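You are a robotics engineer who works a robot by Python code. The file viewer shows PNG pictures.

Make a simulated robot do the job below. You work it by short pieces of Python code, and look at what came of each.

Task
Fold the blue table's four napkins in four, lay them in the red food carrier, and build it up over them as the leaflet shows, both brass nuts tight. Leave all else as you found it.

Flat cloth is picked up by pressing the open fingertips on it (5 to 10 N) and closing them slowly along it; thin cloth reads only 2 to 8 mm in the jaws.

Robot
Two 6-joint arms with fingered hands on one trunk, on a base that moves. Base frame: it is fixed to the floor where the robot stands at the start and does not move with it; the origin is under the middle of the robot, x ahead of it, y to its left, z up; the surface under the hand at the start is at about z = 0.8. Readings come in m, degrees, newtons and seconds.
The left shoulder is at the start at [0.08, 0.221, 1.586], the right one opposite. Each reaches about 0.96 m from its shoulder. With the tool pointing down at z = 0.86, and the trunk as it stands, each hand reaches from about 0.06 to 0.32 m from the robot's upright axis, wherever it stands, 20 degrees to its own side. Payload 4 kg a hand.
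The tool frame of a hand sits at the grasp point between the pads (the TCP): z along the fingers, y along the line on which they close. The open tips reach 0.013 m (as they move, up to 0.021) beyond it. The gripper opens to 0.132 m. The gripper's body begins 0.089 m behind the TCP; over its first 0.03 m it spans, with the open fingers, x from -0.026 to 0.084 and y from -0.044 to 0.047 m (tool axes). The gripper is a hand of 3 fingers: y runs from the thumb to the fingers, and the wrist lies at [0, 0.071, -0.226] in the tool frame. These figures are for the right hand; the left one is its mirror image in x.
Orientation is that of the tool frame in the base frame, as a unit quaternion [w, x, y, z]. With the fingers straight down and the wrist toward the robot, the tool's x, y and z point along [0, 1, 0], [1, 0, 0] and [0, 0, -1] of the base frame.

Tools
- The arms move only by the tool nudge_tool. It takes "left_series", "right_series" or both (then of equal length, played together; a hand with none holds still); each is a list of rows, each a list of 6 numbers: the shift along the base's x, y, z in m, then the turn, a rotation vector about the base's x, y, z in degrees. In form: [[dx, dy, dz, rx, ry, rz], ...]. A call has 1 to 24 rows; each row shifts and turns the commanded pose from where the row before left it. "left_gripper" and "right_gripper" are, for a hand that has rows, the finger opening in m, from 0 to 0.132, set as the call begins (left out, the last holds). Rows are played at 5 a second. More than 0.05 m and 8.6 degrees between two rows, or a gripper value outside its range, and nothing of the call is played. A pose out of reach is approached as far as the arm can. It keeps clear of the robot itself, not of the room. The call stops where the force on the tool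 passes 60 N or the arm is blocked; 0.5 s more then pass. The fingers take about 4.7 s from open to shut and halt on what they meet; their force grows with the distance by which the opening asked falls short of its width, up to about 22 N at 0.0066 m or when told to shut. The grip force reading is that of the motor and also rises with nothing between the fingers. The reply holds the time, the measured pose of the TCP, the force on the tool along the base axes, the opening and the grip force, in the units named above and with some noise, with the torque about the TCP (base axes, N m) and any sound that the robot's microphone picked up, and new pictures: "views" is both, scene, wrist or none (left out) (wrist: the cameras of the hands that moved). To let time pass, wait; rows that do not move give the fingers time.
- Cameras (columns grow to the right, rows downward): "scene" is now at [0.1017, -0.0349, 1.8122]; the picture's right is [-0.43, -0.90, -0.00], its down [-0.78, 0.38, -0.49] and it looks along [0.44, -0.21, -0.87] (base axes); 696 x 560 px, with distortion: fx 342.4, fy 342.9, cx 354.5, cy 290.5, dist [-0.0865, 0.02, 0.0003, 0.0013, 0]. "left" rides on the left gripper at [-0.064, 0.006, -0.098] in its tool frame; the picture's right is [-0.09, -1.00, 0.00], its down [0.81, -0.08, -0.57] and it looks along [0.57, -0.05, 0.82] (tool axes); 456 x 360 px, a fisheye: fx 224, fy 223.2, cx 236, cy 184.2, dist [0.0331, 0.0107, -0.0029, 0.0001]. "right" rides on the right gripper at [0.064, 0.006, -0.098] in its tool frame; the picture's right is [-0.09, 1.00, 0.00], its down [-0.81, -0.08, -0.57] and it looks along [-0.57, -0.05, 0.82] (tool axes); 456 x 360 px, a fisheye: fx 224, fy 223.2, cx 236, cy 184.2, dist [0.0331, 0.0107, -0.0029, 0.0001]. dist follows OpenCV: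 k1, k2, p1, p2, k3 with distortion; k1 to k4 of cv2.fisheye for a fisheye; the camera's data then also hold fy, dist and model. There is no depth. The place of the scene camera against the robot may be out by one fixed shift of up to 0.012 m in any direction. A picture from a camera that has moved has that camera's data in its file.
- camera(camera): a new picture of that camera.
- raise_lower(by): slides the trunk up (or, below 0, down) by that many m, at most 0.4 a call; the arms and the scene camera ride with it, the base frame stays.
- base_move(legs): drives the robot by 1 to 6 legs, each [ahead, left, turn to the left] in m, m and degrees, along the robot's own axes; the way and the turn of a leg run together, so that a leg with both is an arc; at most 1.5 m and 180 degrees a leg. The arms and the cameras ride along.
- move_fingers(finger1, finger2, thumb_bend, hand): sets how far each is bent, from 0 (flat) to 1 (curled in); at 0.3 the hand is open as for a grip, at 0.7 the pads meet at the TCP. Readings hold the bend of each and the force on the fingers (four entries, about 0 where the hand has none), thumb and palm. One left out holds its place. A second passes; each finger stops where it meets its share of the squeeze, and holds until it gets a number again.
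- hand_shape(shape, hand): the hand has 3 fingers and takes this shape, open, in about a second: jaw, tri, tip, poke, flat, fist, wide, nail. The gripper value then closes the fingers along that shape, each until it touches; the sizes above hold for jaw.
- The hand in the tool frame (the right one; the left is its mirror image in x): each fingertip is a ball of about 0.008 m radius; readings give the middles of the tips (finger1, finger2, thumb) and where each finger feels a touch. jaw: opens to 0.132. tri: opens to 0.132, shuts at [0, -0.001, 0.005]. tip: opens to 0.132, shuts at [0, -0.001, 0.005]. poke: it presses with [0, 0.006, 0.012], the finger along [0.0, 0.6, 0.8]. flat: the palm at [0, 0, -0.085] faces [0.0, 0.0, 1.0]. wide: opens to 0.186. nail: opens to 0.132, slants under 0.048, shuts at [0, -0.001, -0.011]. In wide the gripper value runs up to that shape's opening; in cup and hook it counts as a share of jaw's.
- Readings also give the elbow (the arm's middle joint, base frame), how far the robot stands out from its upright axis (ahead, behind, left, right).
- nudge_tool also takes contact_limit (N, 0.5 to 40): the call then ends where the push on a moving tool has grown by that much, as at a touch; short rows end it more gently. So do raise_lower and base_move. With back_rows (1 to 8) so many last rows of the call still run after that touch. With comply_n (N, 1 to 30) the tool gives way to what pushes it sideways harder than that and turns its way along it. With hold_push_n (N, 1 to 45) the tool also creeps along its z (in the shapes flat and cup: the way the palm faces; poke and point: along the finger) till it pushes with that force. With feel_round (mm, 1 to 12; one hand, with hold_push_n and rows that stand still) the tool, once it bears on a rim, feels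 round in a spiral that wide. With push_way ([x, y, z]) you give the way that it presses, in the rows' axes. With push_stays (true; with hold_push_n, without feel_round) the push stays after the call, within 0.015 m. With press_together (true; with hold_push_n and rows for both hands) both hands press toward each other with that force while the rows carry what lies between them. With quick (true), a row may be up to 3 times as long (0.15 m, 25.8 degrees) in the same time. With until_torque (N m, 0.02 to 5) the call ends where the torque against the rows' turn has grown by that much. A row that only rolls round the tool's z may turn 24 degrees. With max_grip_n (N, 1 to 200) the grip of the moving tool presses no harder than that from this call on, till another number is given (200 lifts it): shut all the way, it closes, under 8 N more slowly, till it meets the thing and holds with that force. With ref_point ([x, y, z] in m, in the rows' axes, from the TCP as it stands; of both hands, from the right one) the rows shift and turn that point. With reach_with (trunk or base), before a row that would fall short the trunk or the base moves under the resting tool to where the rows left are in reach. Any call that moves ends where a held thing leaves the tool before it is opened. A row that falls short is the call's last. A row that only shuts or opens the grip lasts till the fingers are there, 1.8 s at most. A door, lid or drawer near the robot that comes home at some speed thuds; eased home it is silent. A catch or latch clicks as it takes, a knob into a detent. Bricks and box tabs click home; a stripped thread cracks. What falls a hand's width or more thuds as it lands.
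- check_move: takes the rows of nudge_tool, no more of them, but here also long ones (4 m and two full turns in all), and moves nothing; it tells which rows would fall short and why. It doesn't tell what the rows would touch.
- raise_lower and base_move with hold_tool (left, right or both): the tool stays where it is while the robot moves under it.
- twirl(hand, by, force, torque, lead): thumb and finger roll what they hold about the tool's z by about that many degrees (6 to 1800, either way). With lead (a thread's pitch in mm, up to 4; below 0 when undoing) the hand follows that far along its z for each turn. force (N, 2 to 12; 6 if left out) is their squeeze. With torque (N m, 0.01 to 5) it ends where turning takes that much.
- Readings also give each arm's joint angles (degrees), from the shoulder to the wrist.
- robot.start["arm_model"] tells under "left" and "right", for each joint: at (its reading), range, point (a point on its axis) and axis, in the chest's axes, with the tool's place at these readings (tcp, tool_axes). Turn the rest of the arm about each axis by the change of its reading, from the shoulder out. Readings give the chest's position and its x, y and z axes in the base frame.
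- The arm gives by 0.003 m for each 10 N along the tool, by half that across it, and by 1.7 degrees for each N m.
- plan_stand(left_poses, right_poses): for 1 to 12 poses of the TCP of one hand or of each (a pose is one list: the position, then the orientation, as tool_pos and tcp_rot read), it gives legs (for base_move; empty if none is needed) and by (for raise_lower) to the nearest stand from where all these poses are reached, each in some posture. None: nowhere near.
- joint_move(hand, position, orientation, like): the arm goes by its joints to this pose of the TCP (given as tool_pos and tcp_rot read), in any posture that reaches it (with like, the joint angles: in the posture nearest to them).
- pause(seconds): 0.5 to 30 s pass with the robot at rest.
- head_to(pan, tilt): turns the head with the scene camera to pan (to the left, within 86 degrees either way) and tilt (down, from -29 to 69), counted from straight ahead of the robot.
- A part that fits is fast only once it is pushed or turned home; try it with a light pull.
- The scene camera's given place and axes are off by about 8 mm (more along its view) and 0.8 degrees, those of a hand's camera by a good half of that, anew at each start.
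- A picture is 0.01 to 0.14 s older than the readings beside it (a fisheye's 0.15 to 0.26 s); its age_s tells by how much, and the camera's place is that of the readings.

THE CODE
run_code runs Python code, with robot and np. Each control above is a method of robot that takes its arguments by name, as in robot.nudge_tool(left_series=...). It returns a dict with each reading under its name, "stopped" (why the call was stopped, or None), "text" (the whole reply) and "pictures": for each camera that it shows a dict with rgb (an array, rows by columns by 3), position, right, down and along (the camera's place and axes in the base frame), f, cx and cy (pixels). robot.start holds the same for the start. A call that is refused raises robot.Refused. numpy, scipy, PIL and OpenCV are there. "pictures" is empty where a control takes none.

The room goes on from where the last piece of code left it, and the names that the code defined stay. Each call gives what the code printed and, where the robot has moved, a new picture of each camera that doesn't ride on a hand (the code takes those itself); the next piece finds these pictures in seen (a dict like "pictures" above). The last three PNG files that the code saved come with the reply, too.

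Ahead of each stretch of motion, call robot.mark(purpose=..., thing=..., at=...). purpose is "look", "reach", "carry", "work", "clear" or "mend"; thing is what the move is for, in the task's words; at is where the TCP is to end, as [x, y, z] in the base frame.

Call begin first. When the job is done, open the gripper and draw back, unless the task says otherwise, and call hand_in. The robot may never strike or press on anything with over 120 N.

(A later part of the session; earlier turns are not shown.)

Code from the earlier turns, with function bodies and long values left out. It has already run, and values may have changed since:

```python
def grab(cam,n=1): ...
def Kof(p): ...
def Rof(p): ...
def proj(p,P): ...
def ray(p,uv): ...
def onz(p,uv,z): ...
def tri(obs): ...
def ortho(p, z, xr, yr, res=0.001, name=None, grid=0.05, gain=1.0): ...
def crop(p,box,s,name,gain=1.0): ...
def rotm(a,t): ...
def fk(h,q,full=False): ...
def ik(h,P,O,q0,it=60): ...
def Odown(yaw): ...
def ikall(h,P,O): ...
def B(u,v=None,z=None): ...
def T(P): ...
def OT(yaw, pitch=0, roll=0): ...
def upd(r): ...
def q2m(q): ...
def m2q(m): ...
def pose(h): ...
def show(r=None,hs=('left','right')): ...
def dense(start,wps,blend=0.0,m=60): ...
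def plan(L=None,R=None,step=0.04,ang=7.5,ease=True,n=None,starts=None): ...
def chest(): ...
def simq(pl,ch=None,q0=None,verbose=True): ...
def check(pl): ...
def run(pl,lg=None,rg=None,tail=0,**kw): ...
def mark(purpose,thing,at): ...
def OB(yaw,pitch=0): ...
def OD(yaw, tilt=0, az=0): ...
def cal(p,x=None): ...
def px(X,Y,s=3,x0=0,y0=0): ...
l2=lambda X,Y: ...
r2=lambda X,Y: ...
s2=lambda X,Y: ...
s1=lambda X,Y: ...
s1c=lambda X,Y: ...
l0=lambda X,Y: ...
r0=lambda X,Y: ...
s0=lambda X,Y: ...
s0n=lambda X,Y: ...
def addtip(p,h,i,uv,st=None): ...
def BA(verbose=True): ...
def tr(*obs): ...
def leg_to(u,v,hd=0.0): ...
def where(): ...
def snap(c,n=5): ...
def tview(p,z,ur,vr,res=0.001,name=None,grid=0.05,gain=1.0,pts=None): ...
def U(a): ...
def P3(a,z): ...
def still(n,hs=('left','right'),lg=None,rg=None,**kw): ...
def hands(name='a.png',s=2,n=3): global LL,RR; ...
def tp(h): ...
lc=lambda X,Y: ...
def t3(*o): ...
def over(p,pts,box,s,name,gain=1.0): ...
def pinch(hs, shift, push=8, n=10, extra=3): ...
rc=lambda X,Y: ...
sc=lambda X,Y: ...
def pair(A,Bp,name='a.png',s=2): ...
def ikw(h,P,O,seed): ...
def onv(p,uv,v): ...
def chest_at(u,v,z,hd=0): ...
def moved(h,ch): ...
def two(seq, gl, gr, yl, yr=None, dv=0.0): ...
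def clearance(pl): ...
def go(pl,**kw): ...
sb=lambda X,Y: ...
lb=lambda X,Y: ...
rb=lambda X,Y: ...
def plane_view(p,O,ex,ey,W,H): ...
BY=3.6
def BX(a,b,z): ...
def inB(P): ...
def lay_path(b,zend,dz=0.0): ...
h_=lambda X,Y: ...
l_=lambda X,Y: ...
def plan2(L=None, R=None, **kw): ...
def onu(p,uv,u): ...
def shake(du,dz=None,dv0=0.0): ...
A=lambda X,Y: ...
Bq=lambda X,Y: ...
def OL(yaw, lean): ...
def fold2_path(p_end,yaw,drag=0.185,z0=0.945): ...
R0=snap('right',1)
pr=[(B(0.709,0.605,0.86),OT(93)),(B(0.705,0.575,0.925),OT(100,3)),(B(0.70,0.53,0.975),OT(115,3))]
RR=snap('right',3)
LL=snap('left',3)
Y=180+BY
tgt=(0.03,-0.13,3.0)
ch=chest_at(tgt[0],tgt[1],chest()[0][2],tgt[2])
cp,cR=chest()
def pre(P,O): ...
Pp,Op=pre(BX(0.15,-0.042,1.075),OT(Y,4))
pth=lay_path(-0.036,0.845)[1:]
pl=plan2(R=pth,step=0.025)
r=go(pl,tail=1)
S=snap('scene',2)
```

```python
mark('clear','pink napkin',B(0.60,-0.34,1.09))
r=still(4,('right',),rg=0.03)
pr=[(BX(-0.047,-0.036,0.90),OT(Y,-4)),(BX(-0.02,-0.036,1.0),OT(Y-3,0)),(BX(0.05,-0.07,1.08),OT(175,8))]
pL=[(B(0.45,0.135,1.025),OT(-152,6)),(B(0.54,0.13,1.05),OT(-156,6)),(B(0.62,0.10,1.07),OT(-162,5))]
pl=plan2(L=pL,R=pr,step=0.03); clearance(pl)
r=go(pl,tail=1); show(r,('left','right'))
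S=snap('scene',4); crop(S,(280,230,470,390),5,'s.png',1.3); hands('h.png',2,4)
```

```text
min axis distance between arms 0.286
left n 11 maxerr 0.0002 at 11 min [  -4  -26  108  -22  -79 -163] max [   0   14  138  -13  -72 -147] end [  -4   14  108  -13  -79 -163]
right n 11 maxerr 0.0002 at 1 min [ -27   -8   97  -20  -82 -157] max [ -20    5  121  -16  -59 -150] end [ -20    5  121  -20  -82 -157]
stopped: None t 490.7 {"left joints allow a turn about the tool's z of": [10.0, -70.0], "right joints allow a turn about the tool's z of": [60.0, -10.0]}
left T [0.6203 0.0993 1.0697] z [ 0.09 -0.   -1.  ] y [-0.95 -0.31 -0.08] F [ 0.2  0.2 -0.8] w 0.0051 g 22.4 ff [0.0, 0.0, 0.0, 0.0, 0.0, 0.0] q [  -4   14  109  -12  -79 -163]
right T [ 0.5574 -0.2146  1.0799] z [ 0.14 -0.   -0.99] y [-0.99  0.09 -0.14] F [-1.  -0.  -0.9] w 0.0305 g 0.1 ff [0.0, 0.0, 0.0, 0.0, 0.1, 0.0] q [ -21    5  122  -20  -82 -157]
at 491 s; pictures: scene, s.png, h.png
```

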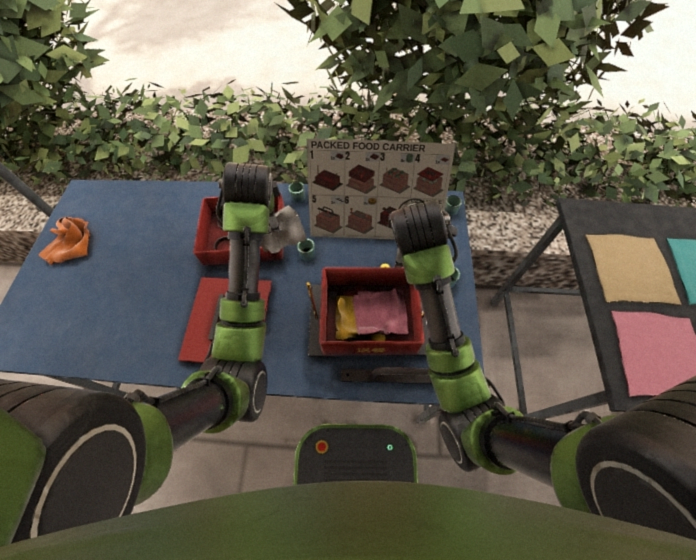

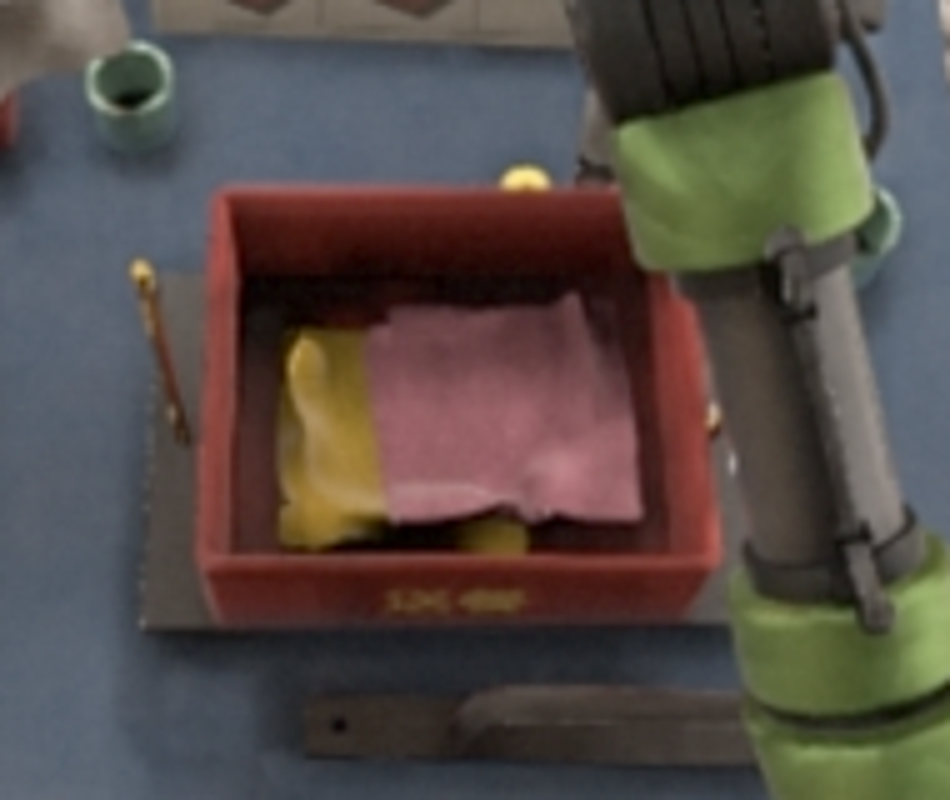

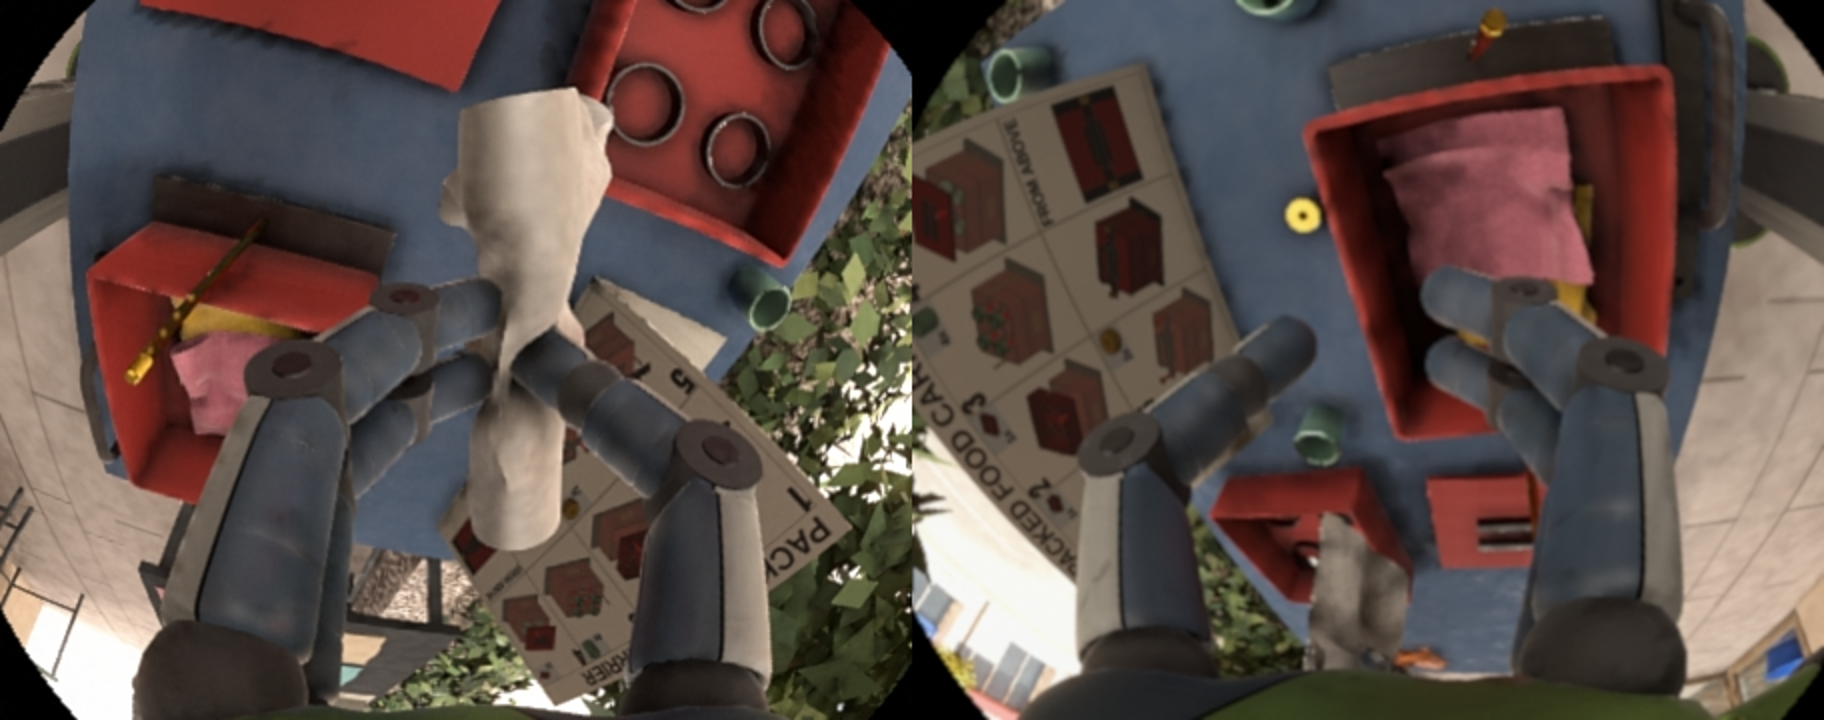

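```python
LP,RP,SP=LL,RR,S
pl=plan2(L=[(BX(0.15,0.03,1.07),OT(Y,4))],R=[(B(0.57,-0.38,1.085),OT(160,8))],step=0.03); clearance(pl)
pth=lay_path(0.03,0.86,0.008)[1:]
mark('carry','white napkin',pth[-1][0])
r=go(pl)
pl=plan2(L=pth,step=0.025); clearance(pl)
r=go(pl,tail=1); show(r,('left',))
S=snap('scene',2); crop(S,(280,230,470,390),5,'s.png',1.2); hands('h.png',2,3)
```

```text
min axis distance between arms 0.260
left n 9 maxerr 0.0002 at 1 min [ -26   14   93  -19  -79 -163] max [  -4   24  108  -12  -77 -156] end [ -26   24   93  -19  -77 -156]
right n 9 maxerr 0.0001 at 1 min [ -20    3  121  -20  -82 -163] max [   3    5  125  -12  -82 -157] end [   3    4  124  -12  -82 -163]
min axis distance between arms 0.257
left n 14 maxerr 0.0002 at 14 min [ -38   -1   89  -28  -77 -155] max [ -26   24   99  -19  -63 -137] end [ -38   -1   93  -23  -65 -137]
stopped: None t 497.9 {"left joints allow a turn about the tool's z of": [20.0, -90.0]}
left T [ 0.4536 -0.1202  0.8605] z [-0.09 -0.   -1.  ] y [-0.99 -0.06  0.09] F [0.6 0.2 0.8] w 0.0051 g 22.0 ff [0.1, 0.1, 0.1, 0.0, 0.1, 0.0] q [ -38   -2   94  -23  -65 -137]
at 498 s; pictures: scene, s.png, h.png
```

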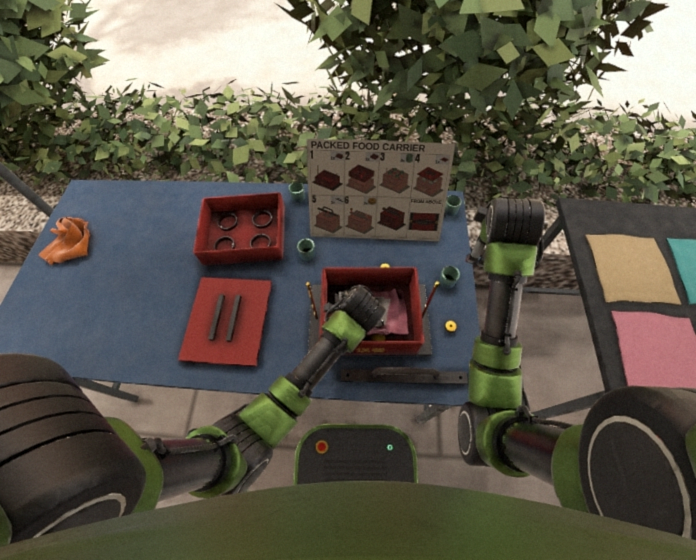

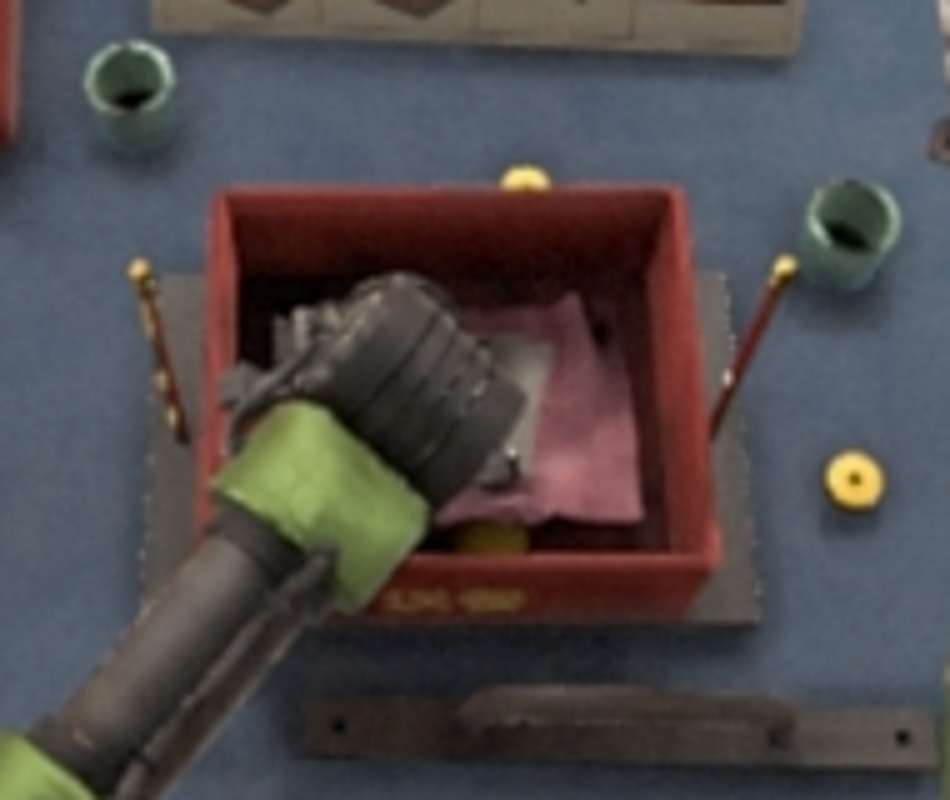

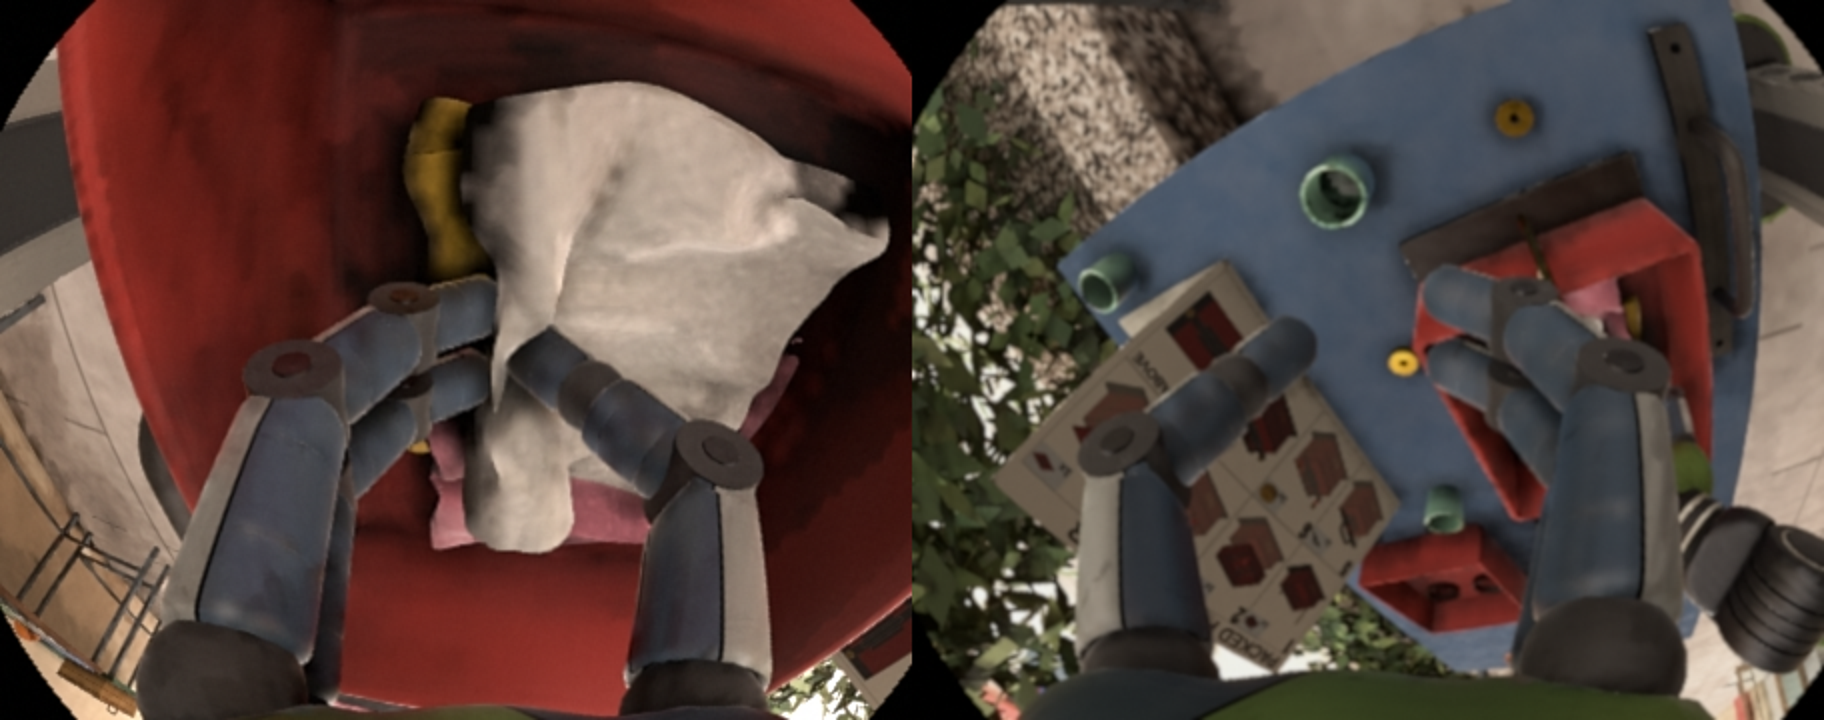

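```python
RQ=snap('right',8); SQ=snap('scene',6)
pth=[(BX(-0.047,0.03,0.91),OT(Y,-4)),(BX(-0.02,0.03,1.0),OT(Y,0)),(BX(0.05,0.06,1.075),OT(Y,8))]
mark('clear','white napkin',pth[-1][0])
r=still(4,('left',),lg=0.032)
pl=plan2(L=pth,step=0.03); clearance(pl)
r=go(pl,tail=1); show(r,('left',))
S=snap('scene',4); crop(S,(280,230,470,390),5,'s.png',1.3); hands('h.png',2,4)
```

```text
min axis distance between arms 0.235
left n 10 maxerr 0.0000 at 0 min [ -38   -2   93  -23  -82 -155] max [ -30    8  116  -22  -65 -137] end [ -30    8  116  -22  -81 -155]
stopped: None t 502.1 {"left joints allow a turn about the tool's z of": [10.0, -60.0]}
left T [ 0.5491 -0.0848  1.0746] z [ 0.14  0.   -0.99] y [-0.99 -0.06 -0.14] F [ 0.6  0.2 -1.3] w 0.0324 g 0.0 ff [0.0, 0.0, 0.0, 0.0, 0.1, 0.0] q [ -30    8  117  -22  -82 -155]
at 502 s; pictures: scene, s.png, h.png
```

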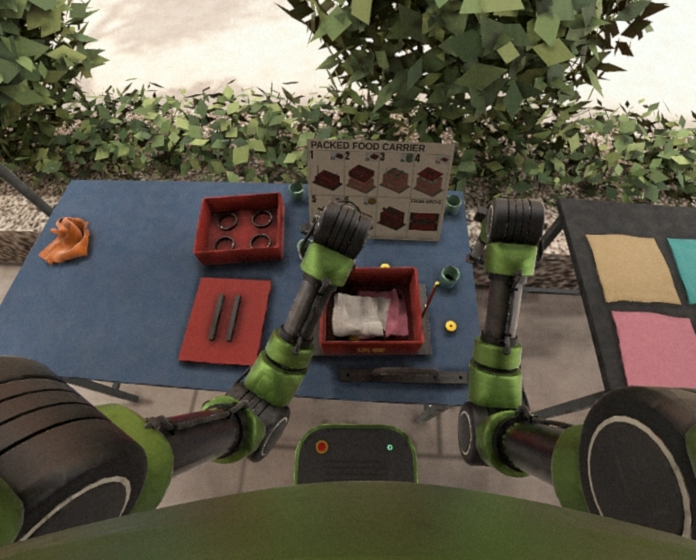

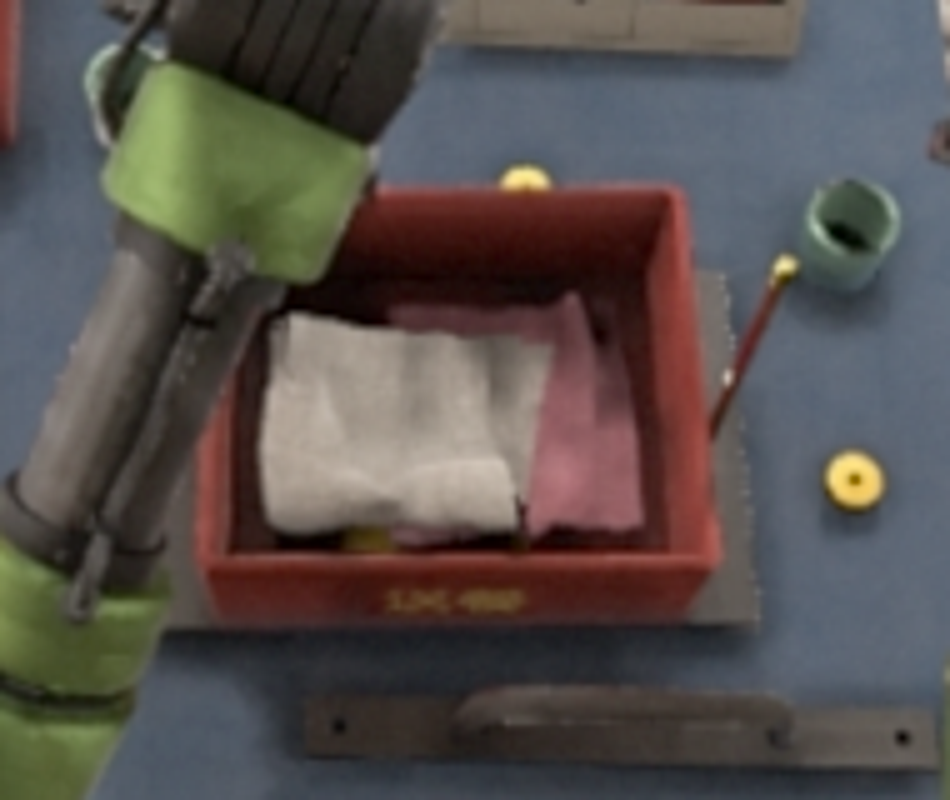

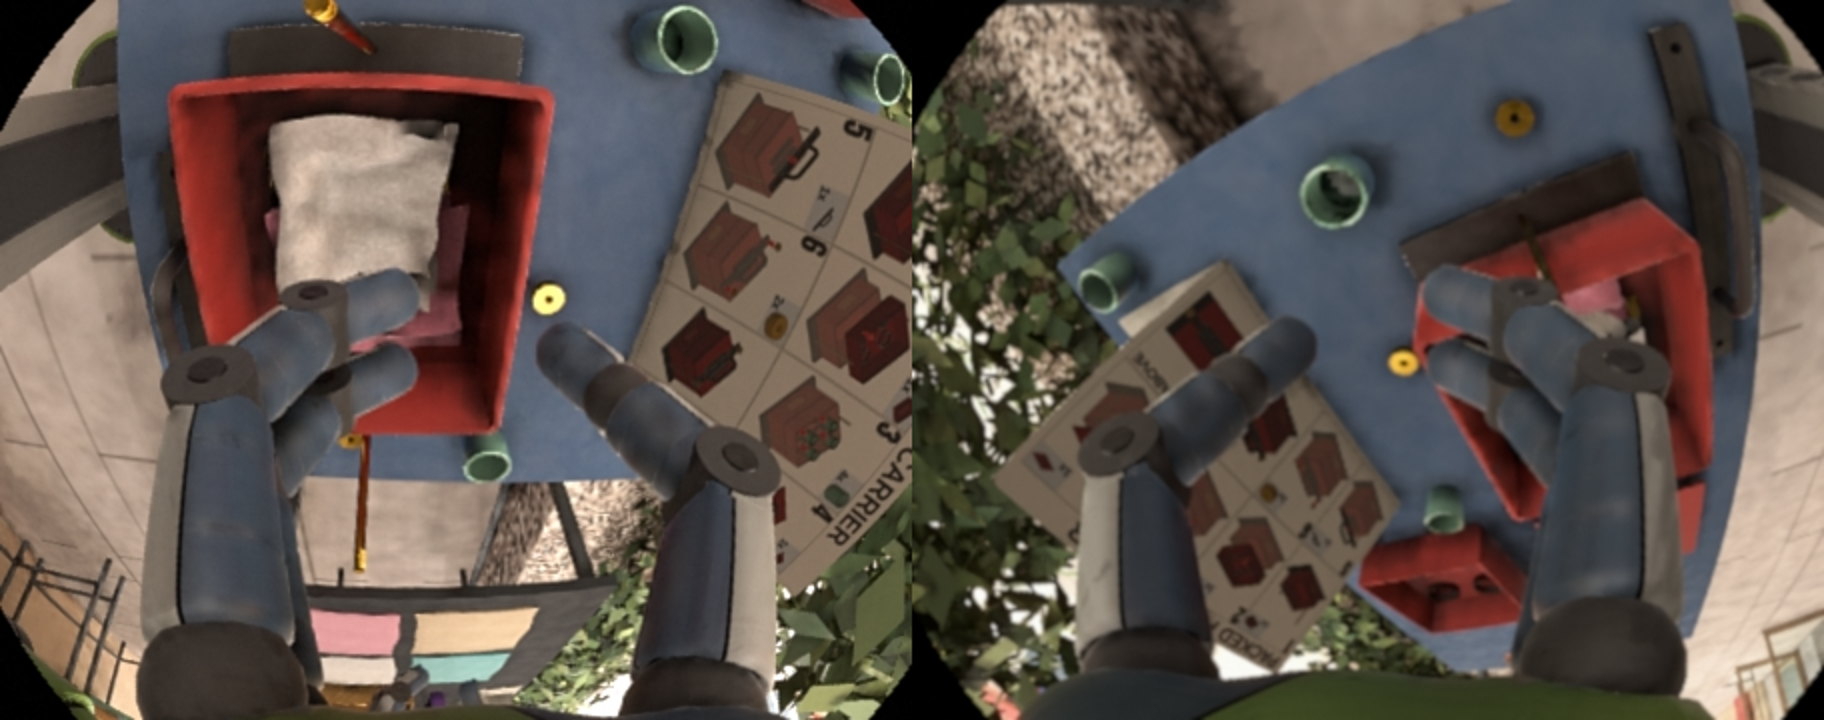

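```python
LQ=LL; SQ2=S
mark('reach','orange napkin',B(0.68,0.96,0.90))
r=upd(robot.base_move(legs=[leg_to(0.12,0.68,0)])); where()
pL=[(B(0.70,0.93,0.93),OT(-160,0))]
pr=[(B(0.66,0.60,0.95),OT(165,0))]
pl=plan2(L=pL,R=pr,step=0.04); clearance(pl)
r=go(pl,tail=2,lg=0.07,rg=0.05); show(r,('left','right'))
S=snap('scene',6); hands('h.png',2,6); crop(S,(200,220,350,340),7,'s.png',1.15)
```

```text
base [0.1245 0.6826] hd 0.4 chest z 1.4916
min axis distance between arms 0.268
left n 8 maxerr 0.0000 at 7 min [ -30    5   93  -22  -81 -158] max [  -1    8  116  -15  -64 -155] end [  -1    8   93  -15  -64 -158]
right n 8 maxerr 0.0000 at 0 min [ -21    2   99  -23  -82 -163] max [   3    6  124  -12  -72 -143] end [ -21    6   99  -23  -72 -143]
stopped: None t 508.6 {'left_mean force': [0.4, 0.08, -0.2], 'right_mean force': [0.01, 0.61, 0.01], "left joints allow a turn about the tool's z of": [10.0, -100.0], "right joints allow a turn about the tool's z of": [70.0, -20.0]}
left T [0.6997 0.928  0.9299] z [-0. -0. -1.] y [-0.94 -0.34  0.  ] F [ 0.4 -0.   0. ] w 0.0694 g 0.0 ff [0.0, 0.1, 0.1, 0.1, 0.1, 0.0] q [  -1    8   93  -14  -64 -158]
right T [0.659  0.5983 0.9493] z [ 0.  0. -1.] y [-0.97  0.26 -0.  ] F [-0.4  0.5  0. ] w 0.05 g 0.0 ff [0.1, 0.1, 0.0, 0.0, 0.0, 0.0] q [ -21    6   99  -24  -72 -143]
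at 509 s; pictures: scene, h.png, s.png
```

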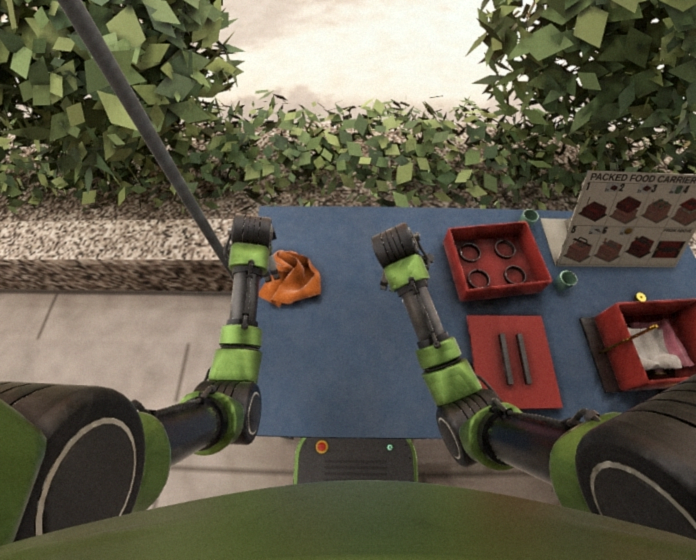

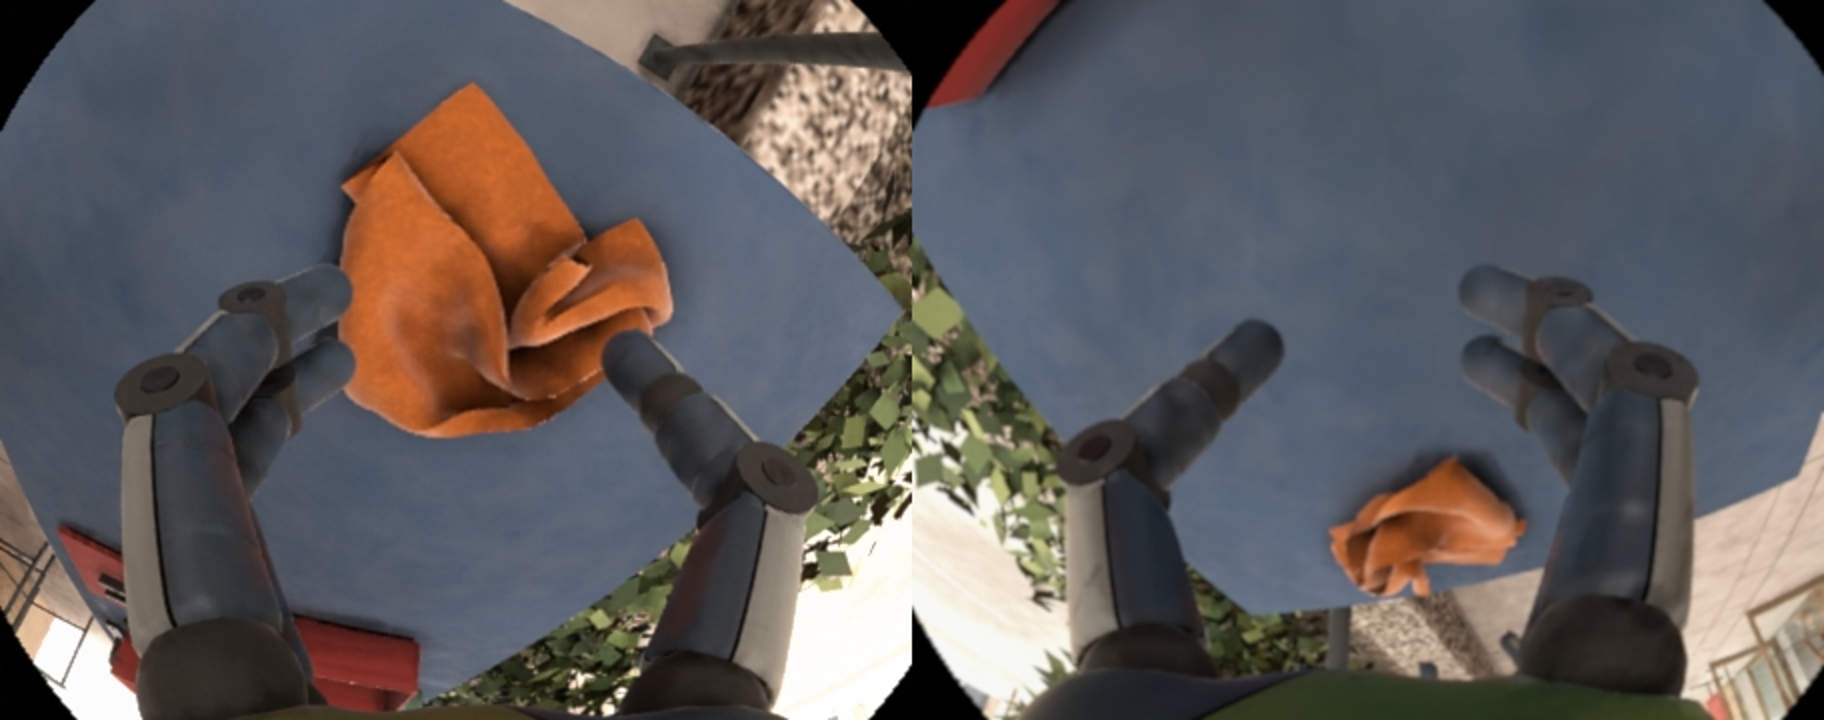

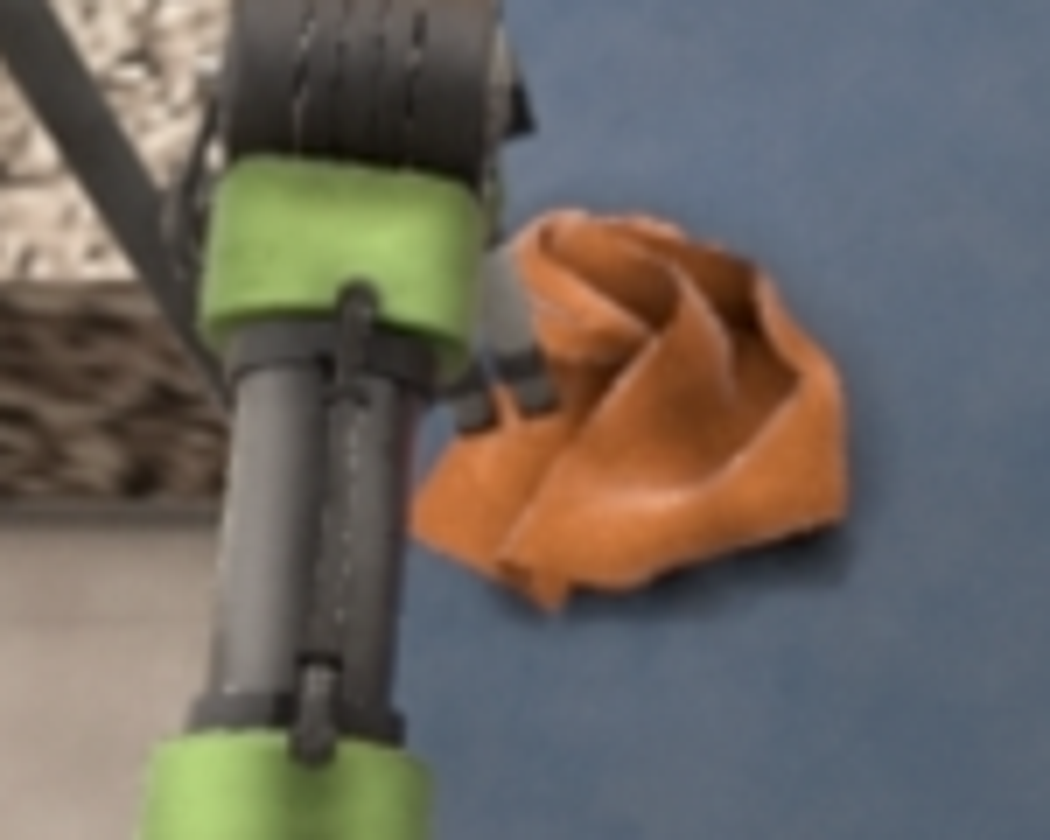

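```python
crop(LL,(155,30,350,230),5,'l.png',1.1); tview(LL,0.802,(0.58,0.86),(0.76,1.03),0.0003,'t.png',0.05,1.1)
print(T(onz(LL,(473/2,83/2),0.802)),T(onz(LL,(342/2,187/2),0.802)),T(onz(LL,(584/2,240/2),0.802)))
```

```text
[[0.66813969 0.9879905  0.802     ]] [[0.62888908 0.91516351 0.802     ]] [[0.75477192 0.9418413  0.802     ]]
at 509 s; pictures: l.png, t.png
```

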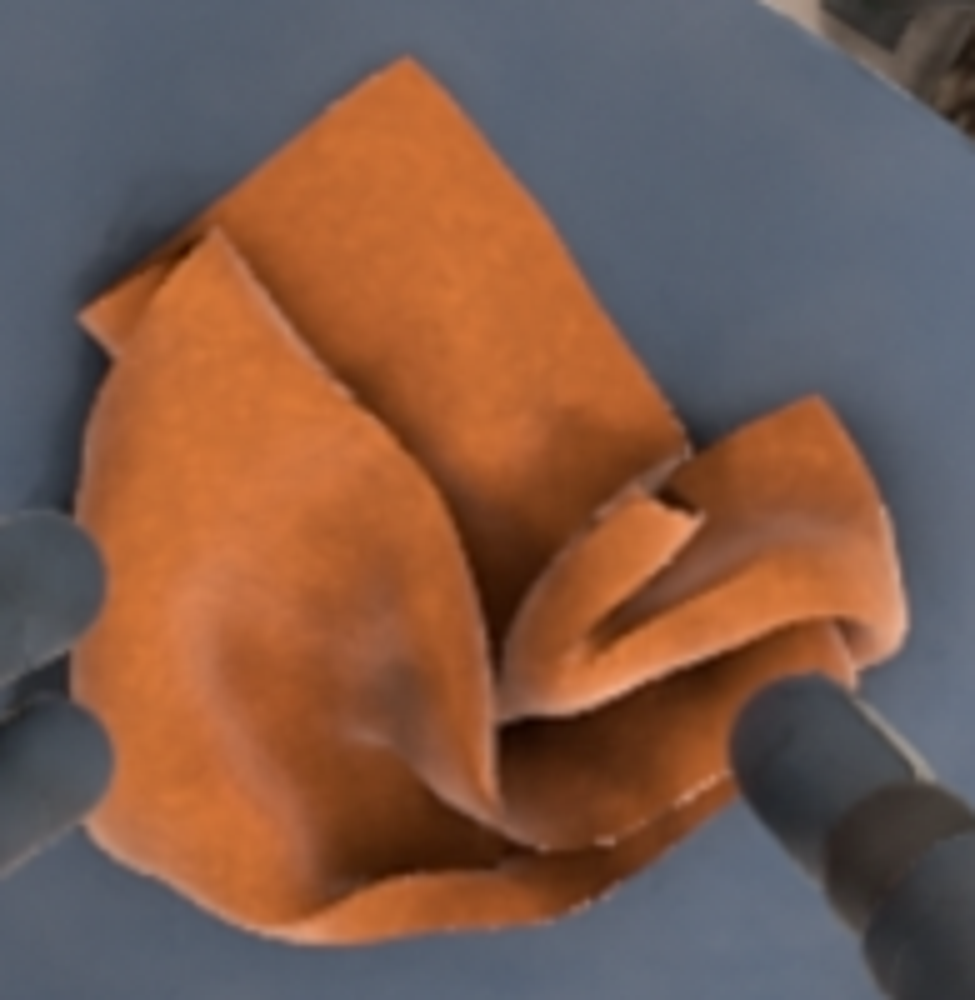

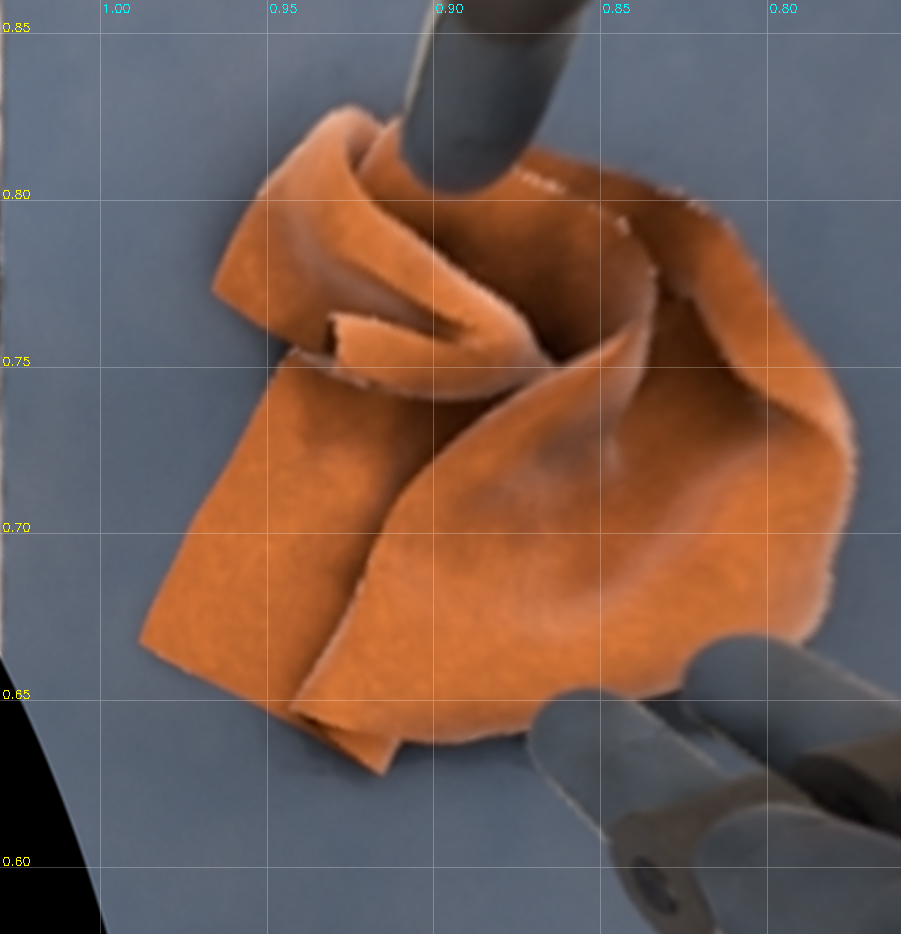

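```python
yw=-64; d=np.array([np.cos(np.radians(yw)),np.sin(np.radians(yw))])
th=np.array([0.6755,0.9765]); g=th+d*0.027; print(g)
pL=[(B(g[0],g[1]+0.012,0.89),OT(-105)),(B(g[0],g[1]+0.006,0.85),OT(yw-4)),(B(*g,0.823),OT(yw))]
mark('reach','orange napkin',B(*g,0.815))
pl=plan2(L=pL,step=0.03); clearance(pl)
r=go(pl,tail=1,lg=0.038); show(r,('left',))
L0=snap('left',2)
r=still(6,('left',),hold_push_n=8); show(r,('left',))
L1=snap('left',2); pair(L0,L1,'h.png')
```

```text
[0.68733602 0.95223256]
min axis distance between arms 0.281
left n 15 maxerr 0.0000 at 14 min [  -2    8   50  -40  -97 -158] max [ -1  26  93 -14 -64 -59] end [ -2  26  50 -35 -96 -59]
stopped: None t 512.1 {"left joints allow a turn about the tool's z of": [100.0, -240.0]}
left T [0.6872 0.9525 0.8235] z [-0.  0. -1.] y [ 0.44 -0.9  -0.01] F [0.3 0.2 0.5] w 0.0375 g 0.2 ff [0.0, 0.1, 0.0, 0.1, 0.0, 0.0] q [ -2  26  50 -35 -96 -59]
stopped: None t 513.8 {'left_mean force': [-0.29, -0.15, 4.71], 'left_touch': [None, None, [0.0009, -0.0292, 0.0147]], 'right_mean force': [-0.27, 0.66, -0.02], "left joints allow a turn about the tool's z of": [100.0, -240.0]}
left T [0.6874 0.9524 0.8151] z [-0. -0. -1.] y [ 0.44 -0.9  -0.  ] F [-1.2 -0.7  9.7] w 0.0378 g 0.0 ff [0.1, 0.0, 0.0, 0.0, 1.2, 0.0] q [ -2  27  47 -35 -94 -58]
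at 514 s; pictures: scene, h.png
```

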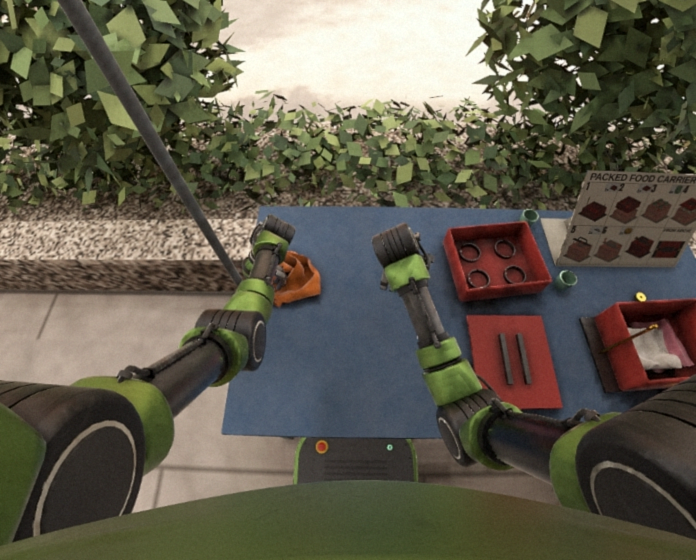

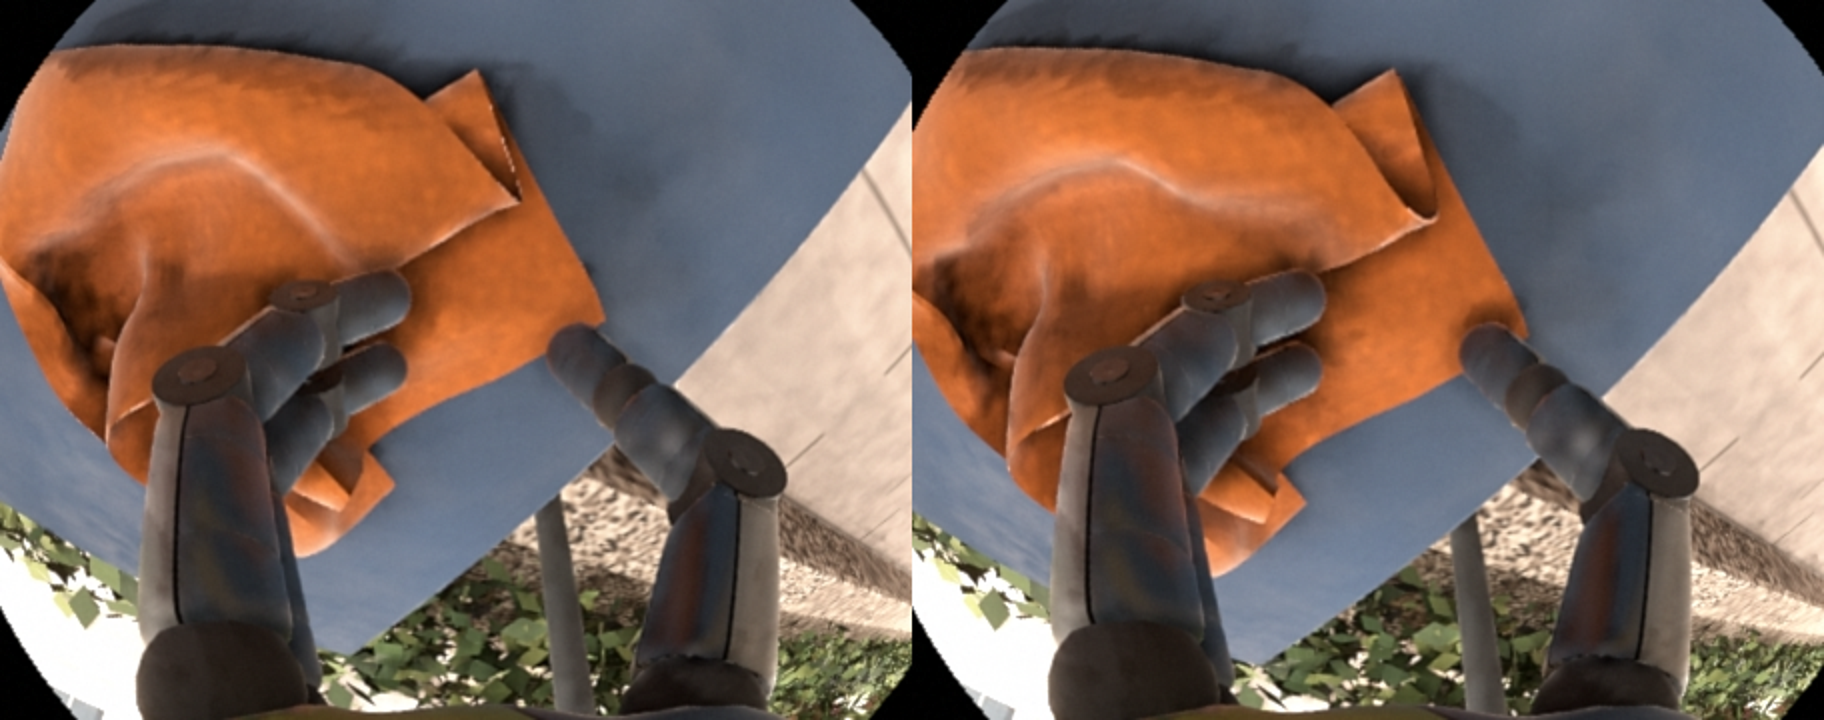

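```python
r=pinch(('left',),[tuple(d*0.004)]); show(r,('left',))
L0=snap('left',2); p=tp('left')
pL=[(B(p[0],p[1],0.86),OT(-70)),(B(0.67,0.92,0.95),OT(-100,3))]
mark('work','orange napkin',pL[-1][0])
r=go(plan2(L=pL,step=0.028),tail=2,max_grip_n=200); show(r,('left',))
S=snap('scene',3); LL=snap('left',3); pair(L0,LL,'h.png'); crop(S,(200,220,350,340),7,'s.png',1.15)
```

```text
stopped: None t 519.0 {'left_mean force': [-0.62, 1.52, 7.79], 'left_touch': [None, None, [-0.0001, -0.0069, 0.0151]], 'right_mean force': [-0.32, 0.59, -0.11], "left joints allow a turn about the tool's z of": [100.0, -90.0]}
left T [0.6896 0.9498 0.8159] z [-0.    0.01 -1.  ] y [ 0.44 -0.9  -0.01] F [-0.8  1.7  8.1] w 0.0 g 6.2 ff [0.1, 0.0, 0.0, 0.1, 2.9, 0.1] q [ -3  27  46 -35 -95 -58]
left n 7 maxerr 0.0000 at 2 min [  -8   11   46  -41 -100  -99] max [ -3  27  93 -35 -94 -57] end [ -8  11  93 -41 -96 -99]
stopped: None t 521.2 {'left_mean force': [0.45, 0.06, -0.4], 'right_mean force': [-0.28, 0.46, 0.12], "left joints allow a turn about the tool's z of": [70.0, -30.0]}
left T [0.6683 0.9196 0.9471] z [ 0.05  0.   -1.  ] y [-0.17 -0.98 -0.01] F [ 0.1  0.  -0.3] w 0.0 g 22.1 ff [0.1, 0.1, 0.0, 0.0, 0.0, 0.0] q [ -8  11  93 -41 -96 -99]
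at 521 s; pictures: scene, h.png, s.png
```

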